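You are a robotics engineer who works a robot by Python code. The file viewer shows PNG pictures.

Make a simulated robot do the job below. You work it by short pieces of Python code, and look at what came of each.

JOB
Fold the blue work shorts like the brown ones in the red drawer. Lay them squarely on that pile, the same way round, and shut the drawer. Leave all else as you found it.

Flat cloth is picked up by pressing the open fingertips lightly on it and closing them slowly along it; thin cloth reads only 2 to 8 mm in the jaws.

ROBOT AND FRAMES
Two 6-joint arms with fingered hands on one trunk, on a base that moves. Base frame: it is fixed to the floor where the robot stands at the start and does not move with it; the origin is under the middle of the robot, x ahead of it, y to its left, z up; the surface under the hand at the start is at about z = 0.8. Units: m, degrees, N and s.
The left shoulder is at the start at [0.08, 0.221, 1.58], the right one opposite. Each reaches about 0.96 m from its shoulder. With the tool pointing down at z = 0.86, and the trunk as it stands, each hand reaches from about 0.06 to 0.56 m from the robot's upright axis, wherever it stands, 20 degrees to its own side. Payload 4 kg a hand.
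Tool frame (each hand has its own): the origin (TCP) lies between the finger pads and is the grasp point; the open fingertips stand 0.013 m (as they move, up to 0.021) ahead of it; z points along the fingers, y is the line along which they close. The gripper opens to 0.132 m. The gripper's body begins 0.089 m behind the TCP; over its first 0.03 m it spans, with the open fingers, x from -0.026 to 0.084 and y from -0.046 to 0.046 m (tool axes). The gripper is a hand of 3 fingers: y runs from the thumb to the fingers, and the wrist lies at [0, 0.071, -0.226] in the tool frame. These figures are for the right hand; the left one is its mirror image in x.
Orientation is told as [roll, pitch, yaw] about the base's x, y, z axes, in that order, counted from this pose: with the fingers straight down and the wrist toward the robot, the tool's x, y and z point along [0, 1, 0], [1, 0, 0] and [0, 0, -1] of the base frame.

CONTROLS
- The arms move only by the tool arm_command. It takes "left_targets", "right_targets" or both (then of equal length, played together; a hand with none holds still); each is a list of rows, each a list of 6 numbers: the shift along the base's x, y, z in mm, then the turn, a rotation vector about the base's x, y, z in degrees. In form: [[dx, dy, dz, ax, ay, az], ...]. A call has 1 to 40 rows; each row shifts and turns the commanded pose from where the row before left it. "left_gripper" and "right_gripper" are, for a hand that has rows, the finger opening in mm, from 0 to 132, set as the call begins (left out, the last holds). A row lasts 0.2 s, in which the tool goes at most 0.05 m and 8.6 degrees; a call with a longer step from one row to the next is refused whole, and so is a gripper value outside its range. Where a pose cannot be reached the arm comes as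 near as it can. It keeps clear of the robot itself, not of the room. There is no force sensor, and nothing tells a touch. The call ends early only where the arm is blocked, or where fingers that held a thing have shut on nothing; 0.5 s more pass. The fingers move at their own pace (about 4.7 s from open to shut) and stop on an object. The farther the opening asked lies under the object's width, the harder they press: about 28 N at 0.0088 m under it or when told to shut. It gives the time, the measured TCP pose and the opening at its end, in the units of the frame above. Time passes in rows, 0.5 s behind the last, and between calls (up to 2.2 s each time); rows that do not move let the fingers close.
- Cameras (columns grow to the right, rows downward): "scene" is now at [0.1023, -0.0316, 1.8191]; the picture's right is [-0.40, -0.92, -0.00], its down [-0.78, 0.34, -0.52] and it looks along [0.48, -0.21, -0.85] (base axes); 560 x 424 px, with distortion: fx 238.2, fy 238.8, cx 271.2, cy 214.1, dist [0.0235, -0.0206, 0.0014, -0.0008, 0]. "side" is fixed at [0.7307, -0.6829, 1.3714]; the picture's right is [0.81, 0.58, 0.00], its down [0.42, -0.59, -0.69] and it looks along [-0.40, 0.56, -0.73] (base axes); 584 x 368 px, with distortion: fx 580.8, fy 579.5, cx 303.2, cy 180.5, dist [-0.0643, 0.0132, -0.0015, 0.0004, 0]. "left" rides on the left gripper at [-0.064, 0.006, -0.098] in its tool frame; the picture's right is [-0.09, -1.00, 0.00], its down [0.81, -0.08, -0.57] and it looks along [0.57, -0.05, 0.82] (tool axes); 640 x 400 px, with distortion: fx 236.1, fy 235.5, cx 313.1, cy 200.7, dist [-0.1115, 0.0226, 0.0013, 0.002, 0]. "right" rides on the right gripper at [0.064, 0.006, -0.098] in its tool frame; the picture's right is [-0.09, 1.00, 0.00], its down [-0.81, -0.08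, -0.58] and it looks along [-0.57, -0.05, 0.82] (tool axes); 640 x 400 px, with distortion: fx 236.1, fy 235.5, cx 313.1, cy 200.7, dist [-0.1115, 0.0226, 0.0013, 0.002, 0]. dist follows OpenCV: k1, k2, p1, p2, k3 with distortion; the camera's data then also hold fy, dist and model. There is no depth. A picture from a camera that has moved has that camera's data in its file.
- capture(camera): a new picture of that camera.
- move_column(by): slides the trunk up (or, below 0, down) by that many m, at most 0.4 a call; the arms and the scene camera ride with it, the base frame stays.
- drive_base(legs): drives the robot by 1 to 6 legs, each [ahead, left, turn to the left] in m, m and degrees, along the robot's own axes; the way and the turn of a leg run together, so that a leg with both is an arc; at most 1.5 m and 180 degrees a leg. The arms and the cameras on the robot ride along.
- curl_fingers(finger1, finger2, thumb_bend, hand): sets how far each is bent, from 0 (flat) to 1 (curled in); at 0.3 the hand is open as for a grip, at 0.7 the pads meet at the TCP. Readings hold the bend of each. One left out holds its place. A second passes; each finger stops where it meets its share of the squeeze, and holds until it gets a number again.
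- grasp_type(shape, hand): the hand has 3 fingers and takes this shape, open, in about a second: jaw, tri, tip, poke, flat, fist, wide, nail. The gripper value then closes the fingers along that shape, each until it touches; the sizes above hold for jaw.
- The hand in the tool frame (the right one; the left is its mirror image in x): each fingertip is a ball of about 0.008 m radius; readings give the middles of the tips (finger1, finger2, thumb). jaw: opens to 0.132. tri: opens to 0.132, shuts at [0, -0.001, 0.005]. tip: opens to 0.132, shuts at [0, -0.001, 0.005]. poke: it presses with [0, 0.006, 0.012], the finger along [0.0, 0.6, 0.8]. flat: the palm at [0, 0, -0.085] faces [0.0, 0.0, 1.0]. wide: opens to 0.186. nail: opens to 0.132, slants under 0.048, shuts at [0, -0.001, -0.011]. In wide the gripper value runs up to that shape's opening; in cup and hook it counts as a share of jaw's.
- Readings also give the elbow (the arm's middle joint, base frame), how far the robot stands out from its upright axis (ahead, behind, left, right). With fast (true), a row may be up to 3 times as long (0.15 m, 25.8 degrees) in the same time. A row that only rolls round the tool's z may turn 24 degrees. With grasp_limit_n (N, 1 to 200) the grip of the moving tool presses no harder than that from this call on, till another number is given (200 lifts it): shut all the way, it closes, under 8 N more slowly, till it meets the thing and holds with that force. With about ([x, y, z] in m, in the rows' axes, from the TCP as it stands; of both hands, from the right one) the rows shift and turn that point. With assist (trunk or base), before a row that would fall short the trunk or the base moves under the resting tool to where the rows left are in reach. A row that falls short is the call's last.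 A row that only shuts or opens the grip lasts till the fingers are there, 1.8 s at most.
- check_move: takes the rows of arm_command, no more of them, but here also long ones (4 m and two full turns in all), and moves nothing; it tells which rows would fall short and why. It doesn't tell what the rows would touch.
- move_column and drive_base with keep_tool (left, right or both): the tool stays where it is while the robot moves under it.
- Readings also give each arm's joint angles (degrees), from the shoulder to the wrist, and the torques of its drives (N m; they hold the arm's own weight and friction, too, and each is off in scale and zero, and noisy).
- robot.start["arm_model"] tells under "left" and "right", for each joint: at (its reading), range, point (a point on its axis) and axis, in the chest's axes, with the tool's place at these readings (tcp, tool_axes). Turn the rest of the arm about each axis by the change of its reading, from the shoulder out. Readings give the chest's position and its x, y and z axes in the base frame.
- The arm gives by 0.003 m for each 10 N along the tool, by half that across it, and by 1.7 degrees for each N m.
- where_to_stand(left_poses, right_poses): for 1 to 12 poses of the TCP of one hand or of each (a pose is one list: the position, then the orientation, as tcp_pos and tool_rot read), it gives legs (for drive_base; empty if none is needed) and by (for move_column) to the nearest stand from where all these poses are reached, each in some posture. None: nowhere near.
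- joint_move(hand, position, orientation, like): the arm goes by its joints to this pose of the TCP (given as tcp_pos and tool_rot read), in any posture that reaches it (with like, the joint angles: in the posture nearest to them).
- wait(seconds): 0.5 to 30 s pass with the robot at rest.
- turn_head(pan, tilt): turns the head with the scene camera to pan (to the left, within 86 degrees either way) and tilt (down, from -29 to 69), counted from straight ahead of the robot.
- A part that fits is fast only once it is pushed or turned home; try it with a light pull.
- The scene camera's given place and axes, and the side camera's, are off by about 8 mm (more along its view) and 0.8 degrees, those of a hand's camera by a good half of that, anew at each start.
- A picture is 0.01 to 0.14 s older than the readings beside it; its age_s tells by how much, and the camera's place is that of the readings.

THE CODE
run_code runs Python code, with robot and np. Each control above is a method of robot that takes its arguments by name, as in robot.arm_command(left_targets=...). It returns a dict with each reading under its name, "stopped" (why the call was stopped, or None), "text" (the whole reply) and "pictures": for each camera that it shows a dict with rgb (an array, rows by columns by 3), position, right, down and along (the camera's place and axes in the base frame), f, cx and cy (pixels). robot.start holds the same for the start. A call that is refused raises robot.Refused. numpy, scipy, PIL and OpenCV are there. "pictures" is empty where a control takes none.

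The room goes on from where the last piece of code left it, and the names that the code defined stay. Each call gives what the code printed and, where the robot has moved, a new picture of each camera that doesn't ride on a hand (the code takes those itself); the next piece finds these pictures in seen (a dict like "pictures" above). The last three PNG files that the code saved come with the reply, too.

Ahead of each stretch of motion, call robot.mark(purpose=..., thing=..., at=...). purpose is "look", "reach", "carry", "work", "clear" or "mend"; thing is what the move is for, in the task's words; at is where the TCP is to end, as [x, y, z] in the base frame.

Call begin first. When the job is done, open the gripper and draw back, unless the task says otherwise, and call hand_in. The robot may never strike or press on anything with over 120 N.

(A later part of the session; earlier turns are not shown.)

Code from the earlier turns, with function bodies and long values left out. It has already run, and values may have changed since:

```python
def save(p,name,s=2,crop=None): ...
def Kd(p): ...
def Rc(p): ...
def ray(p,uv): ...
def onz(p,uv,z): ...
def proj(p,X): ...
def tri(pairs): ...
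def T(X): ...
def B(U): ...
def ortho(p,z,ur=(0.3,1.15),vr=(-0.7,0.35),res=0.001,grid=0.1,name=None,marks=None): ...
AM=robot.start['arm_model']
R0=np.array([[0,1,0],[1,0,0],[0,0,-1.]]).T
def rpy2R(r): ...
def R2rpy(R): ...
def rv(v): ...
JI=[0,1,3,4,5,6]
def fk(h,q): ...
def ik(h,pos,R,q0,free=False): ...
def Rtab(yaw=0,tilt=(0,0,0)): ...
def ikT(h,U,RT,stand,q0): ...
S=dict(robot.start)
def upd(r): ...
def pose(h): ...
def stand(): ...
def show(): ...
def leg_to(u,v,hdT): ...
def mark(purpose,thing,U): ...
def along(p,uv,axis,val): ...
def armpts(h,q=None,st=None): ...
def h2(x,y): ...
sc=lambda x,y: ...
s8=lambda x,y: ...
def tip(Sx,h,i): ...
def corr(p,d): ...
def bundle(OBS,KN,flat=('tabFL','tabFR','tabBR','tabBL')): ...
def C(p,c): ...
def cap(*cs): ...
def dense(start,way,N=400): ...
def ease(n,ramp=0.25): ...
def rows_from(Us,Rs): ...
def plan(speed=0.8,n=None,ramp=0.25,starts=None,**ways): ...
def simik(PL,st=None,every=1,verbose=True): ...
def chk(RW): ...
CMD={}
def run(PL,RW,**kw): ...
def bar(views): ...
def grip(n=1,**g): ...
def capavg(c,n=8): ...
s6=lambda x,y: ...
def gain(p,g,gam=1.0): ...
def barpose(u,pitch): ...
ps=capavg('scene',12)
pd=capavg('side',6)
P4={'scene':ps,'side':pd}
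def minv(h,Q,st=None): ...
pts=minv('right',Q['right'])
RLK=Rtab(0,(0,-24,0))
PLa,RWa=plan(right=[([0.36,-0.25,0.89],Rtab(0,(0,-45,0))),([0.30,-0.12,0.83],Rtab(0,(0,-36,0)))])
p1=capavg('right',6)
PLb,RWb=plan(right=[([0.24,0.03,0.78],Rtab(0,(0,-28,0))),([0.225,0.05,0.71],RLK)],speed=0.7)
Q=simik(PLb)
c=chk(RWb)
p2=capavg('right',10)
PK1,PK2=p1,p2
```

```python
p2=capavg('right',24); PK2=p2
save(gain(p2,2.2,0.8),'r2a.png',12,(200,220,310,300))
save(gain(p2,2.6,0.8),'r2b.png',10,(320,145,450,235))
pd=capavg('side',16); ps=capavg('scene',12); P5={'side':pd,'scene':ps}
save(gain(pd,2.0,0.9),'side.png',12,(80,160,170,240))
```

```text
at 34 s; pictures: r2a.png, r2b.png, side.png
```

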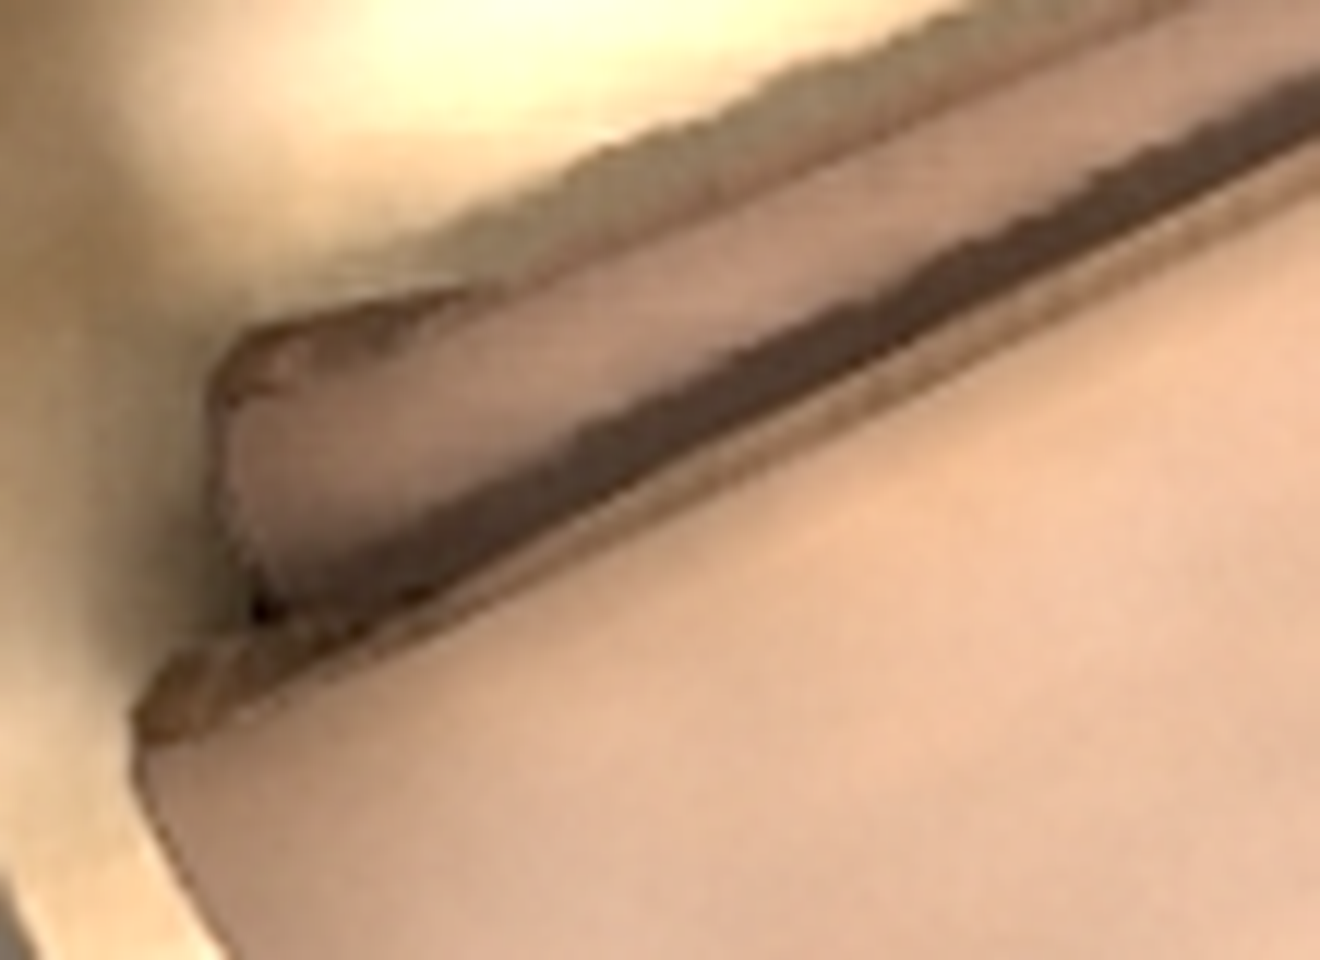

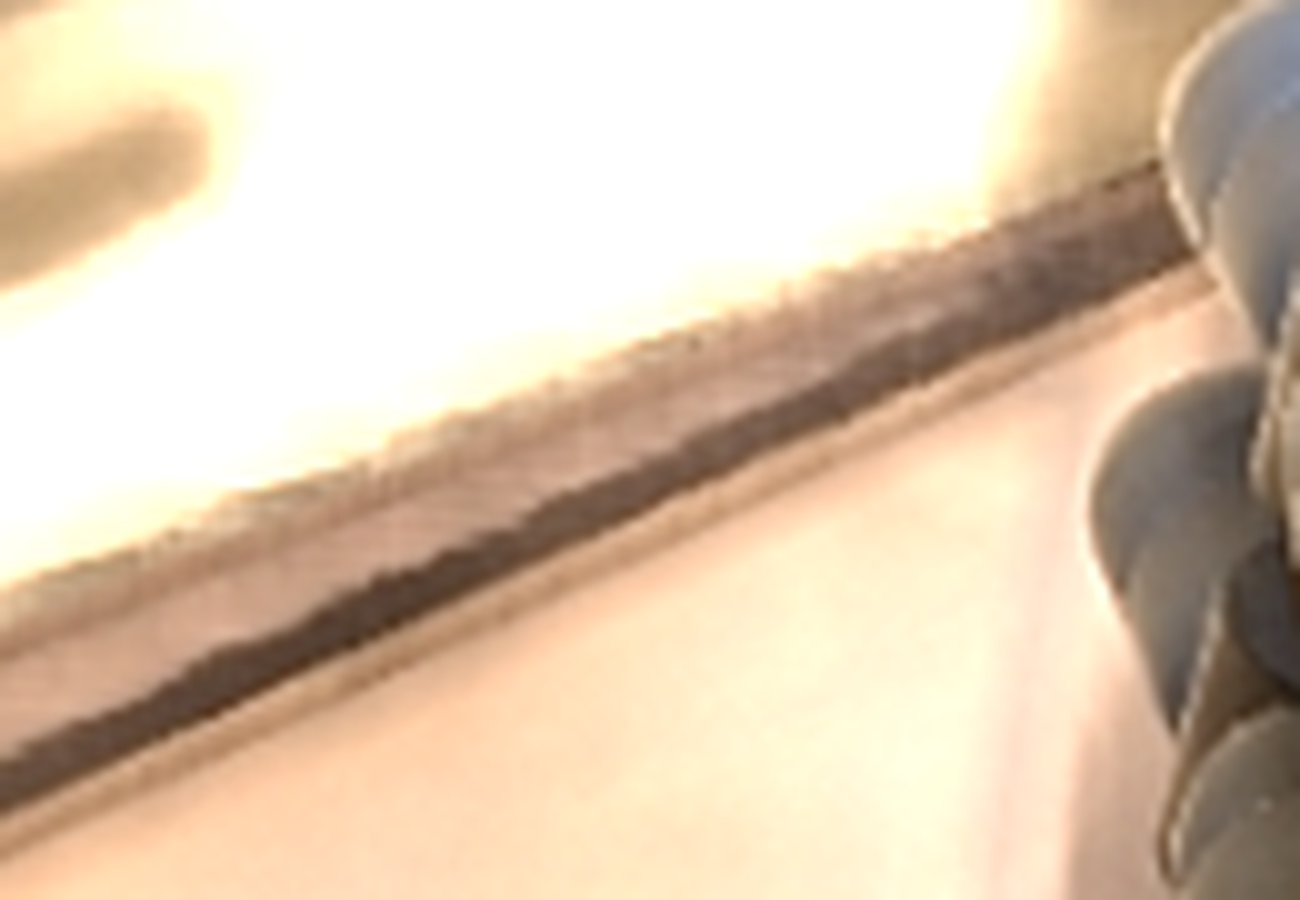

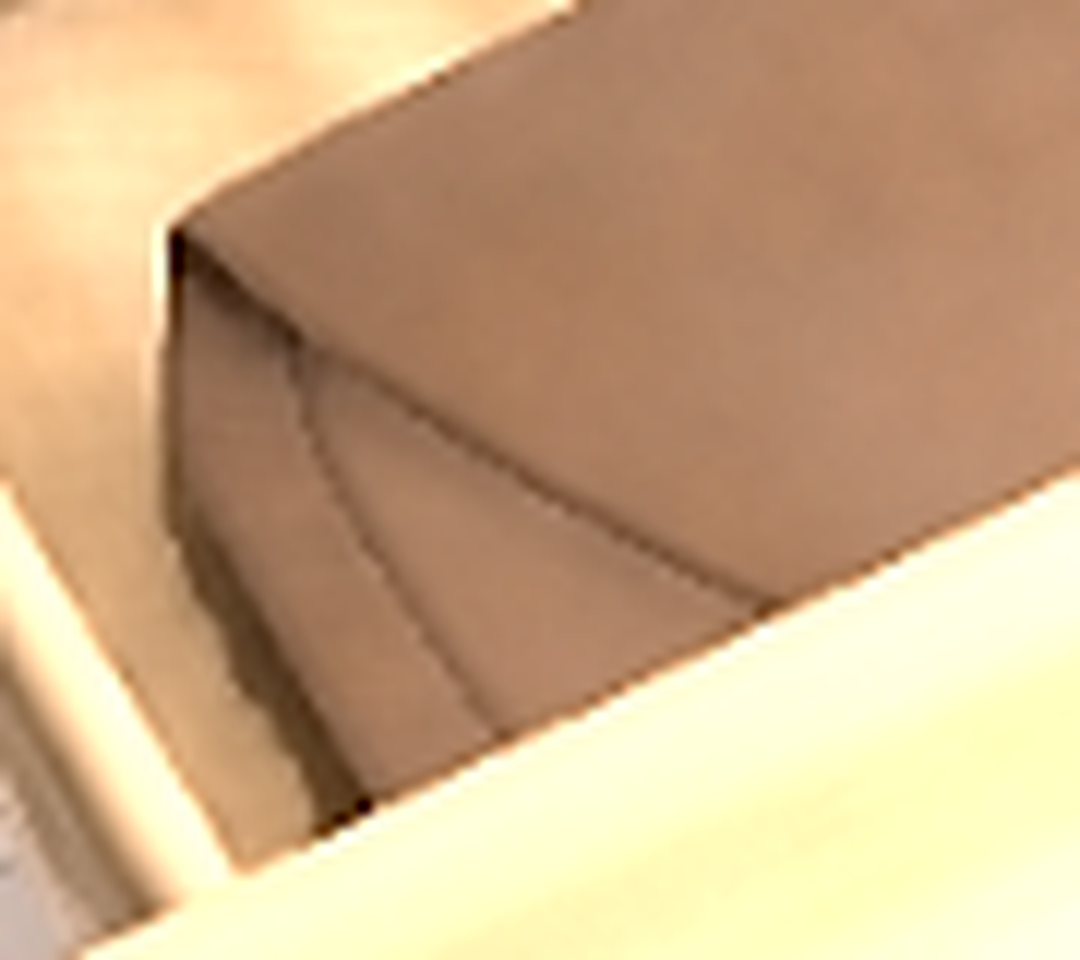

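```python
s10=lambda x,y:(255+x/10-.45,225+y/10-.45)
psd=P4['scene']
pts={
'FL':[(PK2,(200+140/12-.46,220+745/12-.46)),(psd,s10(215,757)),(P4['side'],(20+820/4-.4,20+373/4-.4))],
'FR':[(PK2,h2(572,762)),(psd,s10(920,782)),(pd,(80+172/12-.46,160+230/12-.46))],
'waistL':[(PK1,h2(582,3)),(psd,s10(212,128))],
'waistR':[(PK1,h2(634,316)),(psd,s10(643,147))],
'hem1':[(PK1,h2(581,461)),(psd,s10(886,303)),(PK2,h2(783,640))],
'hem2':[(PK1,h2(571,482)),(psd,s10(930,337))],
'notch':[(PK1,h2(558,388)),(psd,s10(700,302)),(PK2,h2(786,603))],
'low FL':[(PK2,(200+222/12-.46,220+400/12-.46)),(psd,s10(185,728))],
}
PILE={}
for n,pp in pts.items():
    X,e=tri(pp); PILE[n]=T(X); print(n,T(X),np.round(e,4))
print('floor back right',along(PK1,h2(674,437),2,0.63),'floor front right',along(PK1,h2(242,682),2,0.63))
print('floor left edge',along(PK2,h2(640,80),1,0.128),'back left',along(PK2,h2(1003,55),1,0.128))
ortho(gain(PK1,1.6),0.655,ur=(0.05,0.5),vr=(-0.40,0.1),res=0.0005,grid=0.05,name='o1.png')
ortho(gain(PK2,1.6),0.655,ur=(0.05,0.5),vr=(-0.40,0.1),res=0.0005,grid=0.05,name='o2.png')
ortho(ps,0.806,ur=(0.4,1.05),vr=(-0.52,0.28),res=0.0007,grid=0.05,name='o_scene.png')
```

```text
FL [ 0.1455 -0.0365  0.6614] [0.0005 0.0021 0.0019]
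FR [ 0.1652 -0.3082  0.6611] [0.0034 0.0035 0.001 ]
waistL [ 0.4139 -0.0079  0.6525] [0.0005 0.0005]
waistR [ 0.4251 -0.1988  0.6565] [0.001 0.001]
hem1 [ 0.3654 -0.3047  0.6525] [0.0017 0.0004 0.002 ]
hem2 [ 0.3525 -0.3234  0.6502] [0.0002 0.0002]
notch [ 0.3543 -0.2255  0.6589] [0.0015 0.001  0.0008]
low FL [ 0.1572 -0.0248  0.6434] [0.0007 0.0007]
floor back right [ 0.48   -0.3594  0.63  ] floor front right [ 0.0769 -0.3613  0.63  ]
floor left edge [0.4875 0.128  0.1718] back left [0.7067 0.128  0.4911]
at 34 s; pictures: o1.png, o2.png, o_scene.png
```

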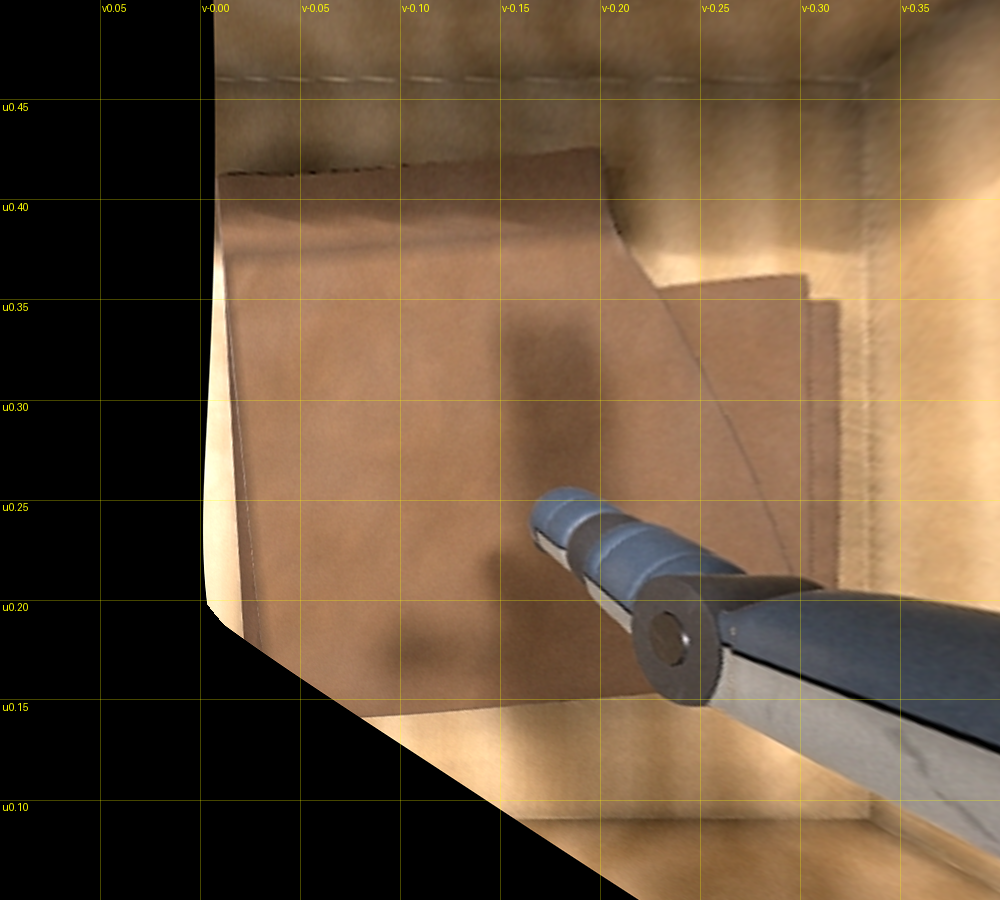

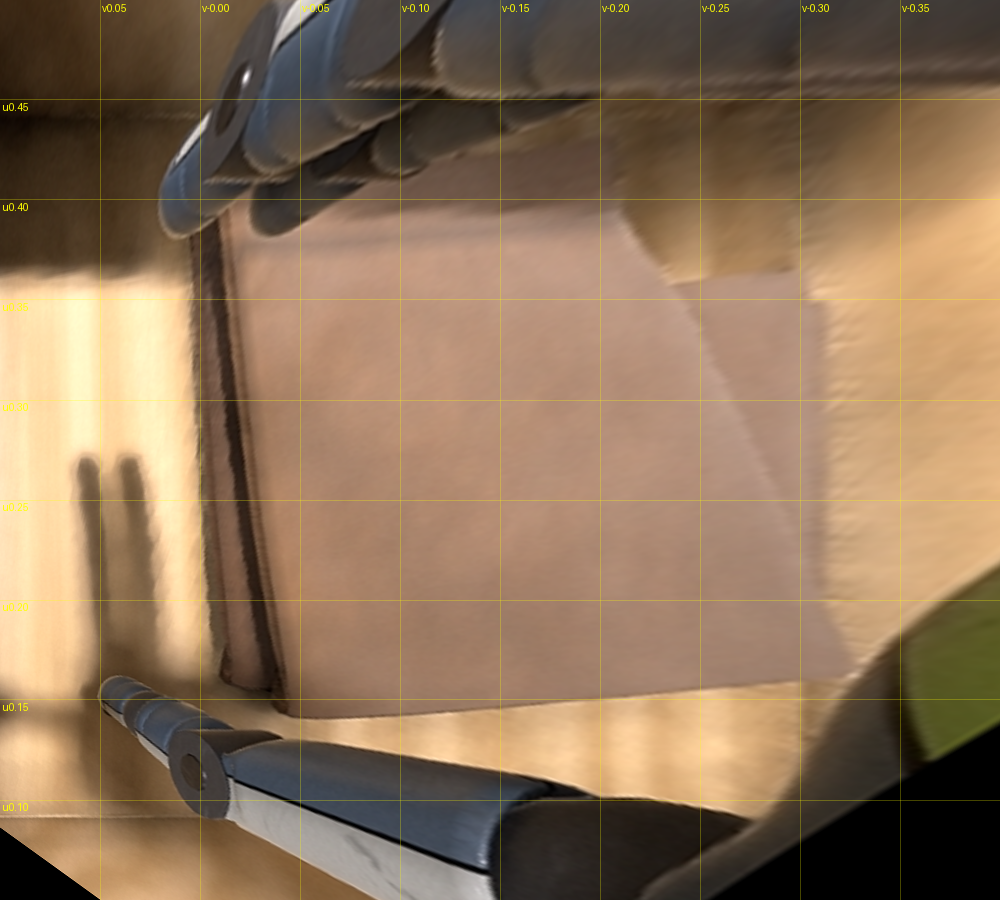

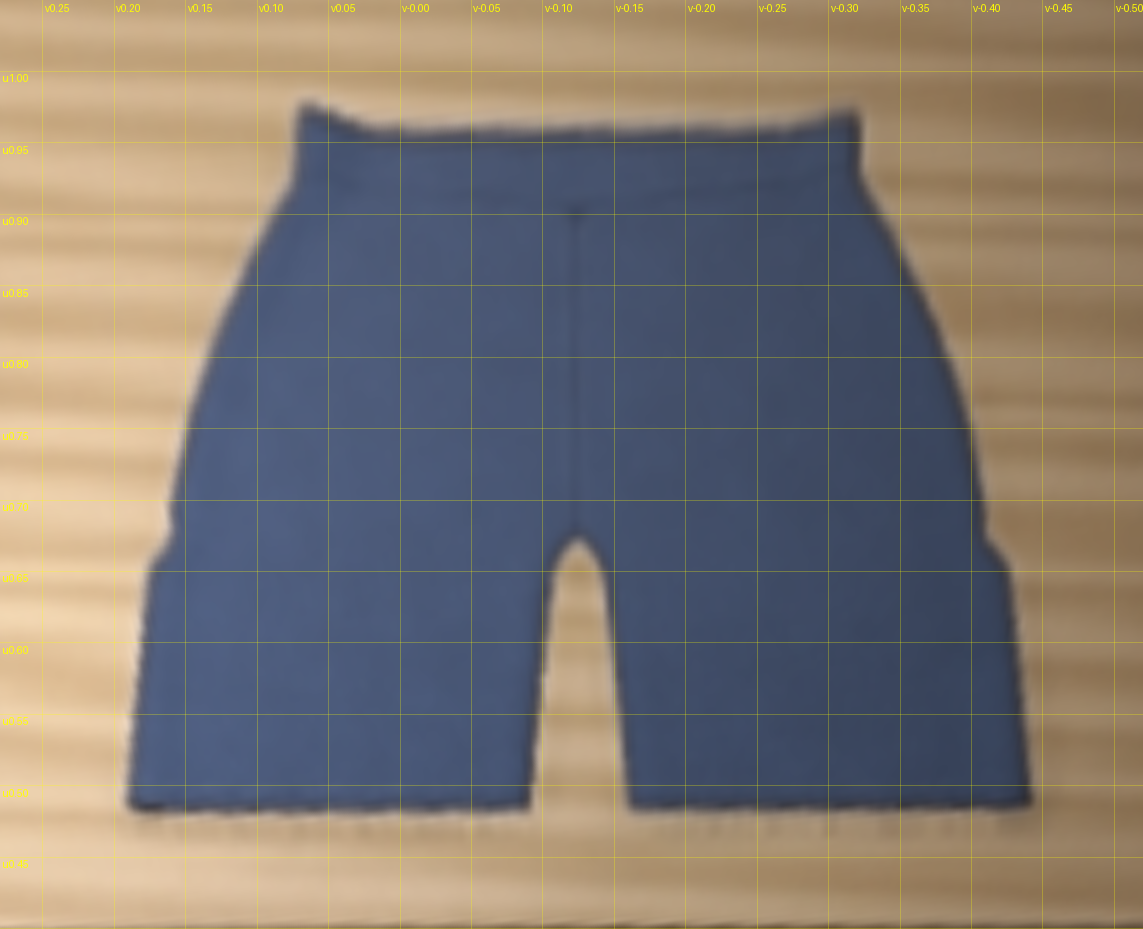

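```python
def rotm(a,t):
    a=a/np.linalg.norm(a); K=np.array([[0,-a[2],a[1]],[a[2],0,-a[0]],[-a[1],a[0],0]]); return np.eye(3)+np.sin(t)*K+(1-np.cos(t))*K@K
GEO={}
for h in ('left','right'):
    m=AM[h]; pt=np.array(m['point']); ax=np.array(m['axis']); A=np.array(m['tool_axes']).T; u_,s_,vt_=np.linalg.svd(A); A=u_@vt_
    sh,el,wr=pt[1],pt[3],pt[5]
    GEO[h]=dict(sh=sh,L1=np.linalg.norm(el-sh),L2=np.linalg.norm(wr-el),az=np.arctan2(*(wr-sh)[[1,0]]),
        a1=np.arctan2(np.linalg.norm((el-sh)[:2]),-(el-sh)[2]),a2=np.arctan2(np.linalg.norm((wr-el)[:2]),-(wr-el)[2]),
        ax=ax,A=A,wt=A.T@(wr-np.array(m['tcp'])),at=np.array(m['at']),rg=np.array(m['range']))
def sang(a,p,q):
    p=p-a*(a@p);q=q-a*(a@q); return np.arctan2(a@np.cross(p,q),p@q)
def wrap(x): return (x+180)%360-180
def aik(h,pos,R,flip=False):
    g=GEO[h]; w=pos+R@g['wt']; d=w-g['sh']; rho=np.hypot(d[0],d[1]); Ld=np.linalg.norm(d)
    L1,L2=g['L1'],g['L2']; Lc=min(Ld,L1+L2-1e-4)
    ph=np.arctan2(rho,-d[2]); a1=ph-np.arccos(np.clip((L1**2+Lc**2-L2**2)/(2*L1*Lc),-1,1)); a2=ph+np.arccos(np.clip((L2**2+Lc**2-L1**2)/(2*L2*Lc),-1,1))
    az=np.arctan2(d[1],d[0]); ax=g['ax']
    d1=(az-g['az'])*np.sign(ax[0][2]); d2=a1-g['a1']; d4=(a2-g['a2'])-d2
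    R3=rotm(ax[0],d1)@rotm(ax[1],d2+d4)
    Rw=R3.T@R@g['A'].T
    a5,a6,a7=[ax[i]/np.linalg.norm(ax[i]) for i in (4,5,6)]
    t=Rw@a7; th=np.arccos(np.clip(a5@t,-1,1)); 
    q6=np.degrees(th) if flip else -np.degrees(th); d6=np.radians(q6-g['at'][5])
    d5=sang(a5,rotm(a6,d6)@a7,t); R7=(rotm(a5,d5)@rotm(a6,d6)).T@Rw; d7=sang(a7,a6,R7@a6)
    q=g['at']+np.degrees([d1,d2,0,d4,d5,d6,d7]); q[[0,4,6]]=wrap(q[[0,4,6]])
    e=g['sh']+L1*np.array([np.sin(a1)*np.cos(az),np.sin(a1)*np.sin(az),-np.cos(a1)])
    return q,Ld,rho,np.array([g['sh'],e,w])
def aikT(h,U,R,st,flip=False):
    Rs=rotm(np.array([0,0,1.]),np.radians(st[2])); o=np.array([st[0],st[1],st[3]])
    q,Ld,rho,p=aik(h,Rs.T@(np.asarray(U)-o),Rs.T@R,flip); return q,Ld,rho,p@Rs.T+o
for h in ('left','right'): print(np.round(aikT(h,*pose(h),stand())[0],1),S[h+'_joint angles'])
def segd(a,b,c,d):
    t=np.linspace(0,1,9)[:,None]; P_=a+(b-a)*t; v=d-c; s=np.clip((P_-c)@v/(v@v+1e-12),0,1); return np.linalg.norm(P_-(c+s[:,None]*v),axis=1).min()
def caps(h,U,R,p):
    U=np.asarray(U); sx=1 if h=='right' else -1
    palm=U+R@np.array([0,0,-0.11]); cam=U+R@np.array([0.068*sx,0.006,-0.105])
    return [(p[0],p[1],0.06),(p[1],p[2],0.055),(p[2],p[2]+1e-4,0.075),(p[2],palm,0.05),(palm,U,0.04),(palm,cam,0.02)]
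def margins(poses,st):
    """poses: list of {h:(U,R)}; returns dict of worst margins"""
    mj=1e9;mr=1e9;mc=1e9;ms=1e9;ml=1e9;wj=None;prev={}
    for ps_ in poses:
        cp={}
        for h,(U,R) in ps_.items():
            q,Ld,rho,p=aikT(h,U,R,st); rg=GEO[h]['rg']
            mm=np.minimum(q-rg[:,0],rg[:,1]-q); mm[2]=99; mm[3]=rg[3,1]-q[3]
            if h in prev and np.abs(q-prev[h]).max()>120: mm[6]=min(mm[6],-20)
            prev[h]=q
            if mm.min()<mj: mj=mm.min(); wj=(h,int(mm.argmin()))
            mr=min(mr,0.718-Ld); ms=min(ms,rho); cp[h]=caps(h,U,R,p)
            for a,b,r_ in cp[h]:
                for lf in ((0.17,-0.477),(0.205,-0.477),(-0.03,-0.485),(0.06,-0.58)):
                    if min(a[1],b[1])<-0.25: ml=min(ml,segd(a,b,np.array([*lf,0.76]),np.array([*lf,1.44]))-r_)
        if len(cp)==2:
            for a,b,r1 in cp['left']:
                for c,d,r2 in cp['right']: mc=min(mc,segd(a,b,c,d)-r1-r2)
    return dict(joint=round(mj,1),wj=wj,reach=round(mr,3),arms=round(mc,3),sing=round(ms,3),leaf=round(ml,3))
def colclear(st,travel):
    Rs=rv([0,0,st[2]])[:2,:2]; pts=np.array([[x,y] for x in (-0.07,-0.15,-0.25) for y in np.linspace(-0.13,0.13,9)])@Rs.T+st[:2]
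    def dbox(u0,v0,v1): return np.hypot(np.maximum(u0-pts[:,0],0),np.maximum(np.maximum(v0-pts[:,1],pts[:,1]-v1),0)).min()
    return min(dbox(0.42-travel,-0.39,0.155),dbox(0.374-travel,-0.2,-0.03),dbox(0.406,-0.63,1.5))
VC=-0.126
def fold1(tau=25,yawL=90,yawR=90,far='left',pit=0):
    out=[]
    for a in (0,45,90,135,180):
        d={}
        for nm,u,L in (('far',0.935,0.16),('near',0.53,0.27)):
            h=far if nm=='far' else ('right' if far=='left' else 'left')
            U=np.array([u,VC+L*np.cos(np.radians(a)),0.815+0.9*L*np.sin(np.radians(a))])
            d[h]=(U,rv([0,(pit if nm=='far' else 0)*min(1,a/90),0])@Rtab(yawL if h=='left' else yawR,(tau*(a/180)**2,0,0)))
        out.append(d)
    return out
def score(m,cc): return min(m['joint']/200,m['reach'],m['arms'],m['sing']-0.1,m['leaf'],cc)
from scipy.optimize import differential_evolution
import time
for travel,tau,pit in [(0.368,0,-20),(0.368,25,-25),(0.0,25,0)]:
    F=fold1(tau,pit=pit); t0=time.time()
    def cost(x): return -score(margins(F,x),colclear(x,travel))
    s=differential_evolution(cost,[(-0.1,0.4),(-0.15,0.5),(-90,0),(1.2,1.585)],popsize=8,maxiter=18,seed=1,polish=False)
    print(travel,tau,pit,np.round(s.x,3),margins(F,s.x),round(colclear(s.x,travel),3),round(time.time()-t0))
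```

```text
[-101.9  -12.3    0.    85.2   -8.4  -73.7   97.5] [-102.5, -12.3, 0.0, 85.4, -8.6, -73.9, 98.3]
[-49.5   3.6   0.   78.6  13.8 -91.3  55.3] [-50.2, 3.6, 0.0, 78.9, 13.7, -91.4, 55.8]
0.368 0 -20 [  0.386   0.292 -70.632   1.47 ] {'joint': np.float64(6.3), 'wj': ('right', 5), 'reach': np.float64(0.001), 'arms': np.float64(0.006), 'sing': np.float64(0.325), 'leaf': np.float64(0.251)} 0.0 4
0.368 25 -25 [  0.37    0.293 -72.581   1.362] {'joint': np.float64(-7.1), 'wj': ('right', 5), 'reach': np.float64(-0.028), 'arms': np.float64(-0.017), 'sing': np.float64(0.347), 'leaf': np.float64(0.24)} 0.0 4
0.0 25 0 [  0.327   0.023 -68.937   1.567] {'joint': np.float64(-3.9), 'wj': ('right', 0), 'reach': np.float64(-0.016), 'arms': np.float64(-0.018), 'sing': np.float64(0.373), 'leaf': np.float64(0.186)} 0.0 5
at 34 s; pictures: none, as the robot has not moved
```

```python
def fold1b(x,yaws,far='left',angs=(0,45,90,135,180)):
    # x: per hand (far, near): pitch apex, pitch end, roll apex, roll end, dyaw
    out=[]
    for a in angs:
        d={}
        for k,(nm,u,L) in enumerate((('far',0.93,0.16),('near',0.535,0.27))):
            h=far if nm=='far' else ('right' if far=='left' else 'left')
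            pa,pe,ra,re,dy=x[5*k:5*k+5]
            U=np.array([u,VC+L*np.cos(np.radians(a)),0.815+0.88*L*np.sin(np.radians(a))])
            d[h]=(U,rotm(np.array([0,1.,0]),np.radians(np.interp(a,[0,90,180],[0,pa,pe])))@rotm(np.array([1.,0,0]),np.radians(np.interp(a,[0,90,180],[0,ra,re])))@rotm(np.array([0,0,1.]),np.radians(yaws[k]+dy))@R0)
        out.append(d)
    return out
import os; print(os.cpu_count())
RES={}
t0=time.time()
for travel,far,yaws in [(0.368,'left',(90,90)),(0.368,'left',(90,-90)),(0.0,'left',(90,90)),(0.0,'left',(90,-90)),(0.0,'left',(-90,-90))]:
    def cost(x): return -score(margins(fold1b(x[4:],yaws,far),x[:4]),colclear(x[:4],travel))
    hb=[(-25,25),(-20,20),(-20,35),(10,40),(-10,10)]
    s=differential_evolution(cost,[(-0.1,0.45),(-0.15,0.45),(-90,0),(1.25,1.585)]+hb+hb,popsize=4,maxiter=35,seed=1,polish=False)
    RES[(travel,far,yaws)]=s.x
    print(travel,far,yaws,np.round(s.x[:4],3),np.round(s.x[4:]),{k:(float(v) if k!='wj' else v) for k,v in margins(fold1b(s.x[4:],yaws,far),s.x[:4]).items()},round(colclear(s.x[:4],travel),3),round(time.time()-t0))
```

```text
2
0.368 left (90, 90) [  0.421   0.153 -74.349   1.55 ] [ 12. -11.  21.  17.   7. -16.  -4.   6.  14.   1.] {'joint': -0.0, 'wj': ('right', 0), 'reach': 0.015, 'arms': 0.001, 'sing': 0.258, 'leaf': 0.241} 0.0 17
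0.368 left (90, -90) [  0.346  -0.111 -49.924   1.542] [ 22.  14.  20.  24.  -1. -24.   1.   3.  31.  -1.] {'joint': 4.9, 'wj': ('right', 5), 'reach': 0.002, 'arms': 0.007, 'sing': 0.237, 'leaf': 0.069} 0.0 34
0.0 left (90, 90) [  0.421   0.153 -74.349   1.55 ] [ 12. -11.  21.  17.   7. -16.  -4.   6.  14.   1.] {'joint': -0.0, 'wj': ('right', 0), 'reach': 0.015, 'arms': 0.001, 'sing': 0.258, 'leaf': 0.241} 0.0 50
0.0 left (90, -90) [  0.327  -0.083 -50.786   1.544] [ 20. -14.  -8.  15.  -8. -24.  -4.  20.  15.  -5.] {'joint': 5.4, 'wj': ('right', 5), 'reach': 0.022, 'arms': 0.025, 'sing': 0.247, 'leaf': 0.098} 0.023 67
0.0 left (-90, -90) [  0.292  -0.062 -72.939   1.515] [ 15.  -9.  31.  12.  -8. -23. -19.  -6.  14.  -5.] {'joint': 0.5, 'wj': ('left', 5), 'reach': 0.018, 'arms': 0.004, 'sing': 0.336, 'leaf': 0.086} 0.01 85
at 34 s; pictures: none, as the robot has not moved
```

```python
_cp=np.array([[x,y] for x in (-0.07,-0.15,-0.25) for y in np.linspace(-0.13,0.13,9)])
def colclear(st,travel):
    pts=_cp@rotm(np.array([0,0,1.]),np.radians(st[2]))[:2,:2].T+st[:2]
    def dbox(u0,v0,v1):
        du=u0-pts[:,0]; dv=np.maximum(v0-pts[:,1],pts[:,1]-v1)
        return np.where((du<0)&(dv<0),np.maximum(du,dv),np.hypot(np.maximum(du,0),np.maximum(dv,0))).min()
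    return min(dbox(0.42-travel,-0.39,0.155),dbox(0.374-travel,-0.2,-0.03),dbox(0.406,-0.63,1.5))
_t=np.linspace(0,1,7)
def capd(A,Bc):
    a=np.array([c[0] for c in A]);b=np.array([c[1] for c in A]);r=np.array([c[2] for c in A])
    c=np.array([x[0] for x in Bc]);d=np.array([x[1] for x in Bc]);r2=np.array([x[2] for x in Bc])
    Pp=(a[:,None]+(b-a)[:,None]*_t[None,:,None]).reshape(-1,3); v=d-c
    s=np.clip(np.einsum('pkj,kj->pk',Pp[:,None]-c[None],v)/((v*v).sum(1)+1e-12),0,1)
    dist=np.linalg.norm(Pp[:,None]-(c[None]+s[...,None]*v[None]),axis=2)
    return (dist-np.repeat(r,len(_t))[:,None]-r2[None]).min()
LEAF=[(np.array([*lf,0.76]),np.array([*lf,1.44]),0.0) for lf in ((0.17,-0.477),(0.205,-0.477),(-0.03,-0.485),(0.06,-0.58),(0.11,-0.53))]
def margins(poses,st):
    mj=1e9;mr=1e9;mc=1e9;ms=1e9;ml=1e9;wj=None;prev={}
    for ps_ in poses:
        cp={}
        for h,(U,R) in ps_.items():
            q,Ld,rho,p=aikT(h,U,R,st); rg=GEO[h]['rg']
            mm=np.minimum(q-rg[:,0],rg[:,1]-q); mm[2]=99; mm[3]=rg[3,1]-q[3]
            if h in prev and np.abs(q-prev[h]).max()>150: mm[6]=min(mm[6],-20)
            prev[h]=q
            if mm.min()<mj: mj=mm.min(); wj=(h,int(mm.argmin()))
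            mr=min(mr,0.718-Ld); ms=min(ms,rho); cp[h]=caps(h,U,R,p)
            if h=='right': ml=min(ml,capd(cp[h],LEAF))
        if len(cp)==2: mc=min(mc,capd(cp['left'],cp['right']))
    return dict(joint=round(float(mj),2),wj=wj,reach=round(float(mr),4),arms=round(float(mc),4),sing=round(float(ms),3),leaf=round(float(ml),3))
t0=time.time()
for travel,far,yaws in [(0.368,'left',(90,90)),(0.368,'left',(90,-90)),(0.0,'left',(90,90)),(0.0,'left',(90,-90))]:
    def cost(x): return -score(margins(fold1b(x[4:],yaws,far),x[:4]),colclear(x[:4],travel))
    hb=[(-30,30),(-30,25),(-30,40),(0,40),(-10,10)]; hb2=[(-45,10),(-35,10),(-30,45),(5,45),(-10,10)]
    s=differential_evolution(cost,[(0,0.45),(-0.15,0.45),(-90,-10),(1.25,1.585)]+hb+hb2,popsize=5,maxiter=75,seed=2,polish=False,mutation=(0.4,0.8),recombination=0.9,tol=0)
    RES[(travel,far,yaws)]=s.x
    print(travel,far,yaws,np.round(s.x[:4],3),np.round(s.x[4:]),margins(fold1b(s.x[4:],yaws,far),s.x[:4]),round(colclear(s.x[:4],travel),3),round(time.time()-t0))
```

```text
0.368 left (90, 90) [  0.238   0.132 -80.518   1.463] [ 26. -12.   9.  12. -10. -39. -35. -14.   5.  10.] {'joint': 4.96, 'wj': ('right', 0), 'reach': 0.0248, 'arms': 0.0248, 'sing': 0.365, 'leaf': 0.154} 0.025 16
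0.368 left (90, -90) [  0.263   0.2   -55.158   1.38 ] [  2. -30.  30.   1.   4. -43. -34. -25.   5. -10.] {'joint': 5.56, 'wj': ('right', 3), 'reach': 0.0278, 'arms': 0.0278, 'sing': 0.263, 'leaf': 0.114} 0.028 31
0.0 left (90, 90) [  0.286   0.079 -62.596   1.507] [ 24. -19.  28.   6. -10. -37. -10.  28.  28.  10.] {'joint': 7.01, 'wj': ('right', 0), 'reach': 0.035, 'arms': 0.035, 'sing': 0.27, 'leaf': 0.166} 0.037 48
0.0 left (90, -90) [  0.337  -0.061 -37.613   1.549] [ 25. -29.  12.   0. -10. -35.  -2.  -1.  17. -10.] {'joint': 10.71, 'wj': ('right', 5), 'reach': 0.0454, 'arms': 0.0454, 'sing': 0.159, 'leaf': 0.05} 0.046 65
at 34 s; pictures: none, as the robot has not moved
```

```python
def Rz(a): return rotm(np.array([0,0,1.]),np.radians(a))
def Ry(a): return rotm(np.array([0,1.,0]),np.radians(a))
def Rx(a): return rotm(np.array([1.,0,0]),np.radians(a))
def layD(x,yaws,dtr=0.0):
    p1,p2,p3=x[:3]; dyL,dyR=x[3:5]
    seq=[((0.685,-0.175),(0.685,-0.375),0.815,0,0),((0.66,-0.17),(0.66,-0.37),1.02,p1,0),((0.37,-0.07),(0.387,-0.27),0.90,p2,5),((0.24,-0.08),(0.257,-0.28),0.76,(p2+p3)/2,5),((0.165-dtr,-0.085),(0.182-dtr,-0.284),0.68,p3,5)]
    return [{'left':(np.array([*a,z]),Rz(yw)@Ry(p)@Rz(yaws[0]+dyL)@R0),'right':(np.array([*b,z]),Rz(yw)@Ry(p)@Rz(yaws[1]+dyR)@R0)} for a,b,z,p,yw in seq]
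t0=time.time()
for yaws in [(180,180),(0,0),(0,180),(180,0)]:
    pb=[(-45,10),(-35,30),(-10 if 180 in yaws else -30,25),(-12,12),(-12,12)]
    def ms(x):
        F=layD(x[5:],yaws); return margins(F[:2],x[:4]),margins(F[2:],np.r_[x[:3],x[4]])
    def cost(x):
        a,b=ms(x); cc=colclear(x[:4],0.368); return -min(score(a,cc),score(b,cc))
    s=differential_evolution(cost,[(-0.15,0.35),(-0.15,0.4),(-70,25),(1.2,1.585),(1.2,1.585)]+pb,popsize=6,maxiter=60,seed=2,polish=False,mutation=(0.4,0.8),recombination=0.9,tol=0)
    print(yaws,np.round(s.x[:5],3),np.round(s.x[5:]),*ms(s.x),round(colclear(s.x[:4],0.368),3),round(time.time()-t0),sep='\n   ')
    def cost2(x): return -score(margins(layD(x[4:],yaws)[:2],x[:4]),colclear(x[:4],0.368))
    s=differential_evolution(cost2,[(-0.15,0.35),(-0.15,0.4),(-70,25),(1.2,1.585)]+pb,popsize=6,maxiter=40,seed=2,polish=False,mutation=(0.4,0.8),recombination=0.9,tol=0)
    print('   pick only',np.round(s.x[:4],3),np.round(s.x[4:]),margins(layD(s.x[4:],yaws)[:2],s.x[:4]),round(colclear(s.x[:4],0.368),3))
```

```text
(180, 180)
   [  0.004   0.    -12.734   1.238   1.444]
   [-45.  -2.  20. -12.  12.]
   {'joint': 15.83, 'wj': ('left', 6), 'reach': 0.0791, 'arms': 0.0793, 'sing': 0.449, 'leaf': 0.118}
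   {'joint': 22.47, 'wj': ('right', 6), 'reach': 0.1227, 'arms': 0.0791, 'sing': 0.18, 'leaf': 0.105}
   0.079
   11
   pick only [  0.001  -0.014 -12.124   1.249] [-45. -17.  -2. -12.  12.] {'joint': 15.85, 'wj': ('left', 6), 'reach': 0.0792, 'arms': 0.0792, 'sing': 0.445, 'leaf': 0.112} 0.079
(0, 0)
   [  0.282   0.198 -38.805   1.384   1.468]
   [-45.  -1.  21.  12.  12.]
   {'joint': -2.91, 'wj': ('left', 5), 'reach': -0.0143, 'arms': 0.0298, 'sing': 0.481, 'leaf': 0.272}
   {'joint': -2.9, 'wj': ('right', 5), 'reach': -0.0147, 'arms': -0.0147, 'sing': 0.265, 'leaf': 0.147}
   -0.015
   25
   pick only [  0.348   0.226 -36.336   1.423] [-45. -13.  12.  10.  12.] {'joint': 1.54, 'wj': ('right', 5), 'reach': 0.0078, 'arms': 0.008, 'sing': 0.449, 'leaf': 0.29} 0.008
(0, 180)
   [  0.302   0.233 -41.909   1.435   1.384]
   [-44.  16.  24.  12.   3.]
   {'joint': 5.58, 'wj': ('left', 5), 'reach': 0.0279, 'arms': 0.0663, 'sing': 0.461, 'leaf': 0.194}
   {'joint': 6.86, 'wj': ('right', 5), 'reach': 0.0279, 'arms': 0.0279, 'sing': 0.305, 'leaf': 0.111}
   0.028
   40
   pick only [  0.329   0.235 -44.352   1.45 ] [-45.  -8.  18.  12. -12.] {'joint': 7.2, 'wj': ('left', 5), 'reach': 0.036, 'arms': 0.0663, 'sing': 0.44, 'leaf': 0.2} 0.036
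(180, 0)
   [ 0.064 -0.136 10.262  1.461  1.577]
   [-45. -18.   3. -12.  12.]
   {'joint': 0.92, 'wj': ('right', 5), 'reach': 0.0046, 'arms': 0.0626, 'sing': 0.371, 'leaf': 0.078}
   {'joint': 9.45, 'wj': ('left', 0), 'reach': 0.0285, 'arms': 0.0623, 'sing': 0.113, 'leaf': 0.049}
   0.005
   54
   pick only [ 0.065 -0.15  10.352  1.462] [-45. -15.  -0.  -4.  12.] {'joint': 0.89, 'wj': ('right', 5), 'reach': 0.0043, 'arms': 0.0626, 'sing': 0.37, 'leaf': 0.065} 0.004
at 34 s; pictures: none, as the robot has not moved
```

```python
def fold1c(x,yaws,angs=(0,30,60,90,130,180),uf=0.925,un=0.535,Lf=0.16,Ln=0.27,hf=0.85,hn=0.85,z0=0.815):
    out=[]
    for a in angs:
        d={}
        for k,(h,u,L,hh) in enumerate((('left',uf,Lf,hf),('right',un,Ln,hn))):
            pa,pe,ra,re,dy=x[5*k:5*k+5]
            U=np.array([u,VC+L*np.cos(np.radians(a)),z0+hh*L*np.sin(np.radians(a))])
            d[h]=(U,Ry(np.interp(a,[0,70,180],[0,pa,pe]))@Rx(np.interp(a,[0,70,180],[0,ra,re]))@Rz(yaws[k]+dy)@R0)
        out.append(d)
    return out
t0=time.time()
for travel,yaws in [(0.368,(90,90)),(0.368,(90,-90)),(0.0,(90,90)),(0.0,(90,-90))]:
    def cost(x):
        y=x[4:]; pen=(abs(y[1])+abs(y[6]))*1e-4+(abs(y[0])+abs(y[5]))*0.3e-4-(y[3]+y[8])*1e-4+(abs(y[4])+abs(y[9]))*1.5e-4
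        return -score(margins(fold1c(y,yaws),x[:4]),colclear(x[:4],travel)-0.01)+pen
    hb=[(-30,30),(-30,25),(-30,40),(0,35),(-10,10)]; hb2=[(-45,10),(-35,10),(-30,45),(5,35),(-10,10)]
    s=differential_evolution(cost,[(0.1,0.45),(-0.15,0.45),(-90,-20),(1.25,1.585)]+hb+hb2,popsize=5,maxiter=110,seed=3,polish=False,mutation=(0.4,0.8),recombination=0.9,tol=0)
    RES[(travel,yaws)]=s.x
    print(travel,yaws,np.round(s.x[:4],3),np.round(s.x[4:]),margins(fold1c(s.x[4:],yaws),s.x[:4]),round(colclear(s.x[:4],travel),3),round(time.time()-t0))
```

```text
0.368 (90, 90) [  0.301   0.349 -62.069   1.25 ] [  0. -29. -16.   0.   0. -28.  -0. -24.  13.  10.] {'joint': 2.58, 'wj': ('right', 5), 'reach': 0.0129, 'arms': 0.0129, 'sing': 0.306, 'leaf': 0.247} 0.023 29
0.368 (90, -90) [  0.29    0.2   -58.093   1.385] [ -0. -10. -12.   2.  -0. -45. -35. -30.   5. -10.] {'joint': 5.2, 'wj': ('right', 5), 'reach': 0.026, 'arms': 0.026, 'sing': 0.237, 'leaf': 0.116} 0.036 56
0.0 (90, 90) [  0.284   0.06  -60.924   1.499] [ 14. -13.  38.  11. -10. -31.  -0.   5.  30.  10.] {'joint': 6.32, 'wj': ('right', 0), 'reach': 0.0315, 'arms': 0.0315, 'sing': 0.295, 'leaf': 0.173} 0.042 85
0.0 (90, -90) [  0.337  -0.072 -34.88    1.548] [ 23. -22. -30.   1. -10. -23.  -0.   5.  21. -10.] {'joint': 8.46, 'wj': ('right', 5), 'reach': 0.0422, 'arms': 0.0422, 'sing': 0.194, 'leaf': 0.073} 0.052 114
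at 34 s; pictures: none, as the robot has not moved
```

```python
ARC=np.array([[1,0],[0.72,0.26],[0.05,0.52],[-0.5,0.64],[-0.85,0.40],[-1,0]]); AT=[0,0.16,0.45,0.68,0.85,1]
def fold1d(x,yaws,uf=0.925,un=0.535,Lf=0.16,Ln=0.27,z0=0.815):
    out=[]
    for (c,s_),a in zip(ARC,AT):
        d={}
        for k,(h,u,L) in enumerate((('left',uf,Lf),('right',un,Ln))):
            pa,pe,ra,re,dy=x[5*k:5*k+5]
            U=np.array([u,VC+L*c,z0+L*s_])
            d[h]=(U,Ry(np.interp(a,[0,.45,1],[0,pa,pe]))@Rx(np.interp(a,[0,.45,1],[0,ra,re]))@Rz(yaws[k]+dy)@R0)
        out.append(d)
    return out
t0=time.time()
for travel,yaws in [(0.368,(90,90)),(0.368,(90,-90)),(0.368,(-90,-90)),(0.0,(90,90)),(0.0,(90,-90))]:
    def cost(x):
        y=x[4:]; pen=(abs(y[1])+abs(y[6]))*1e-4+(abs(y[0])+abs(y[5]))*0.3e-4-(y[3]+y[8])*1e-4+(abs(y[4])+abs(y[9]))*1.5e-4
        return -score(margins(fold1d(y,yaws),x[:4]),colclear(x[:4],travel)-0.01)+pen
    hb=[(-30,30),(-30,25),(-30,40),(0,35),(-20,20)]; hb2=[(-35,10),(-30,10),(-30,45),(5,35),(-20,20)]
    s=differential_evolution(cost,[(0.1,0.45),(-0.15,0.45),(-90,-20),(1.25,1.585)]+hb+hb2,popsize=5,maxiter=90,seed=3,polish=False,mutation=(0.4,0.8),recombination=0.9,tol=0)
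    RES[(travel,yaws)]=s.x
    print(travel,yaws,np.round(s.x[:4],3),np.round(s.x[4:]),margins(fold1d(s.x[4:],yaws),s.x[:4]),round(colclear(s.x[:4],travel),3),round(time.time()-t0))
```

```text
0.368 (90, 90) [  0.269   0.162 -72.252   1.494] [ 10. -23. -11.   0. -19. -19. -24.  44.   5.  20.] {'joint': 11.09, 'wj': ('right', 0), 'reach': 0.0245, 'arms': 0.0245, 'sing': 0.403, 'leaf': 0.175} 0.035 24
0.368 (90, -90) [  0.294   0.203 -58.092   1.384] [  0. -20.  24.   6.  -0. -35. -30. -30.   5. -20.] {'joint': 5.81, 'wj': ('right', 5), 'reach': 0.029, 'arms': 0.029, 'sing': 0.25, 'leaf': 0.121} 0.039 47
0.368 (-90, -90) [  0.316   0.168 -60.856   1.361] [-13. -22. -30.   0. -12. -34. -23. -30.   7. -20.] {'joint': 0.18, 'wj': ('left', 5), 'reach': 0.0006, 'arms': 0.0006, 'sing': 0.231, 'leaf': 0.134} 0.011 68
0.0 (90, 90) [  0.287   0.057 -55.694   1.501] [ 22. -28.  -1.   6. -20. -11.   0. -30.  34.  20.] {'joint': 8.12, 'wj': ('right', 0), 'reach': 0.0406, 'arms': 0.0406, 'sing': 0.341, 'leaf': 0.161} 0.051 90
0.0 (90, -90) [  0.314  -0.054 -40.636   1.536] [  2. -28. -29.   0. -20. -32.   0.  -7.  23. -20.] {'joint': 10.18, 'wj': ('right', 5), 'reach': 0.0501, 'arms': 0.0501, 'sing': 0.201, 'leaf': 0.076} 0.06 111
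at 34 s; pictures: none, as the robot has not moved
```

```python
_cp=np.array([[x,y] for x in (-0.07,-0.13,-0.19,-0.25) for y in np.linspace(-0.13,0.13,9)])
def colclear(st,travel):
    pts=_cp@Rz(st[2])[:2,:2].T+st[:2]
    def dbox(u0,v0,v1):
        du=u0-pts[:,0]; dv=np.maximum(v0-pts[:,1],pts[:,1]-v1)
        return np.where((du<0)&(dv<0),np.maximum(du,dv),np.hypot(np.maximum(du,0),np.maximum(dv,0))).min()
    return min(dbox(0.42-travel,-0.39,0.155),dbox(0.374-travel,-0.2,-0.03),dbox(0.406,-0.63,0.298),dbox(0.515,0.3,1.6))
t0=time.time()
for travel,yaws in [(0.368,(90,90)),(0.368,(90,-90)),(0.368,(-90,-90)),(0.368,(-90,90))]:
    def cost(x):
        y=x[4:]; pen=(abs(y[1])+abs(y[6]))*1e-4+(abs(y[0])+abs(y[5]))*0.3e-4-(y[3]+y[8])*1e-4+(abs(y[4])+abs(y[9]))*1.5e-4
        return -score(margins(fold1d(y,yaws),x[:4]),colclear(x[:4],travel)-0.01)+pen
    hb=[(-30,30),(-30,25),(-30,40),(0,35),(-20,20)]; hb2=[(-35,10),(-30,10),(-30,45),(5,35),(-20,20)]
    s=differential_evolution(cost,[(0.28,0.5),(0.22,0.55),(-100,-35),(1.25,1.585)]+hb+hb2,popsize=5,maxiter=90,seed=3,polish=False,mutation=(0.4,0.8),recombination=0.9,tol=0)
    RES[(travel,yaws,'c')]=s.x
    print(travel,yaws,np.round(s.x[:4],3),np.round(s.x[4:]),margins(fold1d(s.x[4:],yaws),s.x[:4]),round(colclear(s.x[:4],travel),3),round(time.time()-t0))
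```

```text
0.368 (90, 90) [  0.383   0.313 -61.552   1.319] [  0. -24.   7.   0.  -0.  -2.   1. -13.  19.  14.] {'joint': 8.14, 'wj': ('right', 6), 'reach': 0.0407, 'arms': 0.0407, 'sing': 0.288, 'leaf': 0.247} 0.051 21
0.368 (90, -90) [  0.28    0.22  -58.652   1.358] [ -0. -14.  -3.   4.  -0. -35. -30. -30.   5. -20.] {'joint': 4.88, 'wj': ('right', 5), 'reach': 0.0244, 'arms': 0.0244, 'sing': 0.27, 'leaf': 0.121} 0.057 42
0.368 (-90, -90) [  0.333   0.22  -70.897   1.354] [-13. -22. -29.   0. -19. -35. -30. -20.   5. -20.] {'joint': 1.16, 'wj': ('right', 5), 'reach': 0.0058, 'arms': 0.0058, 'sing': 0.289, 'leaf': 0.125} 0.02 64
0.368 (-90, 90) [  0.394   0.237 -73.865   1.386] [-20. -16. -30.   0. -20.  -0.  -0.  13.  28.  19.] {'joint': 1.0, 'wj': ('left', 5), 'reach': 0.005, 'arms': 0.005, 'sing': 0.308, 'leaf': 0.23} 0.015 85
at 34 s; pictures: none, as the robot has not moved
```

```python
def fkT(h,q,st):
    p,R,_=fk(h,q); Rs=Rz(st[2]); return Rs@p+[st[0],st[1],st[3]],Rs@R
def emul(F,st,nt=12,via=None):
    """check poses F (list of dicts) as if the robot stood at st"""
    cs=stand(); M=Rz(cs[2]-st[2]); RW={}
    for h in F[0]:
        tr=[(M@(U-[st[0],st[1],st[3]])+[cs[0],cs[1],cs[3]],M@R) for U,R in [f[h] for f in F]]
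        q0=np.array(S[h+'_joint angles']); q1=aikT(h,*tr[0],cs)[0]
        qs=[q0]+([np.array(via[h],float)] if via else [])+[q1]
        tt=np.linspace(0,len(qs)-1,nt+1)[1:-1]
        seq=[pose(h)]+[fkT(h,np.array([np.interp(t,range(len(qs)),[q[j] for q in qs]) for j in range(7)]),cs) for t in tt]+tr
        RW[h]=rows_from(np.array([s[0] for s in seq]),[s[1] for s in seq])
    r=robot.check_move(**{h+'_targets':RW[h] for h in RW}); print('(path starts at row %d)'%nt,r['text'].split('\nleft finger')[0].split('\nright finger')[0])
x=RES[(0.368,(90,90),'c')]
F=fold1d(x[4:],(90,90))
for f in F: print([np.round(aikT(h,*f[h],x[:4])[0][JI]) for h in f])
via={'left':[0,20,0,80,0,-90,0],'right':[0,20,0,80,0,-90,0]}
emul(F,x[:4],via=via)
```

```text
[array([ 23.,   4., 108.,  30., -85., 133.]), array([ -75.,  -11.,  123.,  -42., -107., -105.])]
[array([ 17.,  11., 106.,  26., -90., 141.]), array([ -64.,   -8.,  132.,  -46., -107., -122.])]
[array([  7.,  28.,  90.,  18., -90., 149.]), array([ -36.,    1.,  134.,  -39.,  -94., -147.])]
[array([ -0.,  35.,  80.,   9., -79., 150.]), array([ -12.,   23.,  114.,  -16., -100., -161.])]
[array([ -5.,  38.,  66.,   2., -63., 150.]), array([  -3.,   33.,   86.,   -7.,  -90., -163.])]
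[array([ -7.,  39.,  52.,  -4., -46., 152.]), array([   0.,   42.,   52.,   -3.,  -73., -164.])]
(path starts at row 12) left hand would fall short: row 2, 3, 4 (row 2: the arm would meet the other arm; short by 0.043 m and 1.0 degrees; another posture of the arm reaches the last pose; with assist the robot looks for a place from which the rows are in reach)
at 34 s; pictures: scene, side
```

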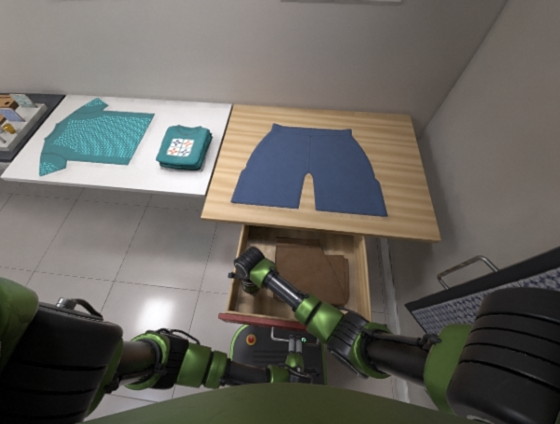

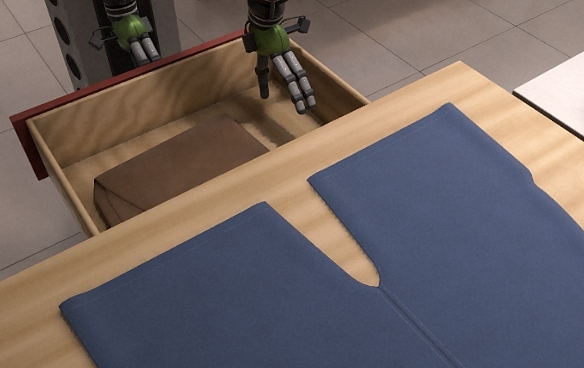

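```python
U,R=pose('left'); w=U+R@GEO['left']['wt']; print('wrist',w)
seq=[(U,R)]
for k in range(1,16):
    Rk=Rtab(0,(0,-48-min(k*5,55),0)); wk=w+[0,0,0.02*k]; seq.append((wk-Rk@GEO['left']['wt'],Rk))
rows=rows_from(np.array([s[0] for s in seq]),[s[1] for s in seq])
print(robot.check_move(left_targets=rows)['text'][:500])
for k in range(0,16,2):
    q,Ld,rho,p=aikT('left',*seq[k],stand()); print(k,np.round(q[JI]),np.round(p[2]-[0,0,stand()[3]],3))
```

```text
wrist [-0.098  -0.1136  0.889 ]
left hand would fall short: row 6, 7, 8, 9, 10, 11, 12, 13, 14, 15 (row 6: the arm would meet the other arm; short by 0.018 m and 2.0 degrees; another posture of the arm reaches the last pose; with assist the robot looks for a place from which the rows are in reach)
left fingertips at the last pose, as now bent (base frame): [[0.092, -0.163, 1.173], [0.099, -0.14, 1.173], [0.095, -0.151, 1.17]]
0 [-102.  -12.   85.   -8.  -74.   97.] [-0.098 -0.114 -0.51 ]
2 [-102.  -14.   94.  -18.  -82.   98.] [-0.098 -0.114 -0.47 ]
4 [-102.  -16.  102.  -28.  -89.   96.] [-0.098 -0.114 -0.43 ]
6 [-102.  -16.  109.  -38.  -96.   92.] [-0.098 -0.114 -0.39 ]
8 [-102.  -17.  116.  -49. -100.   86.] [-0.098 -0.114 -0.35 ]
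10 [-102.  -16.  122.  -60. -103.   79.] [-0.098 -0.114 -0.31 ]
12 [-102.  -14.  128.  -66. -105.   71.] [-0.098 -0.114 -0.27 ]
14 [-102.  -12.  133.  -69. -108.   64.] [-0.098 -0.114 -0.23 ]
at 34 s; pictures: scene, side
```

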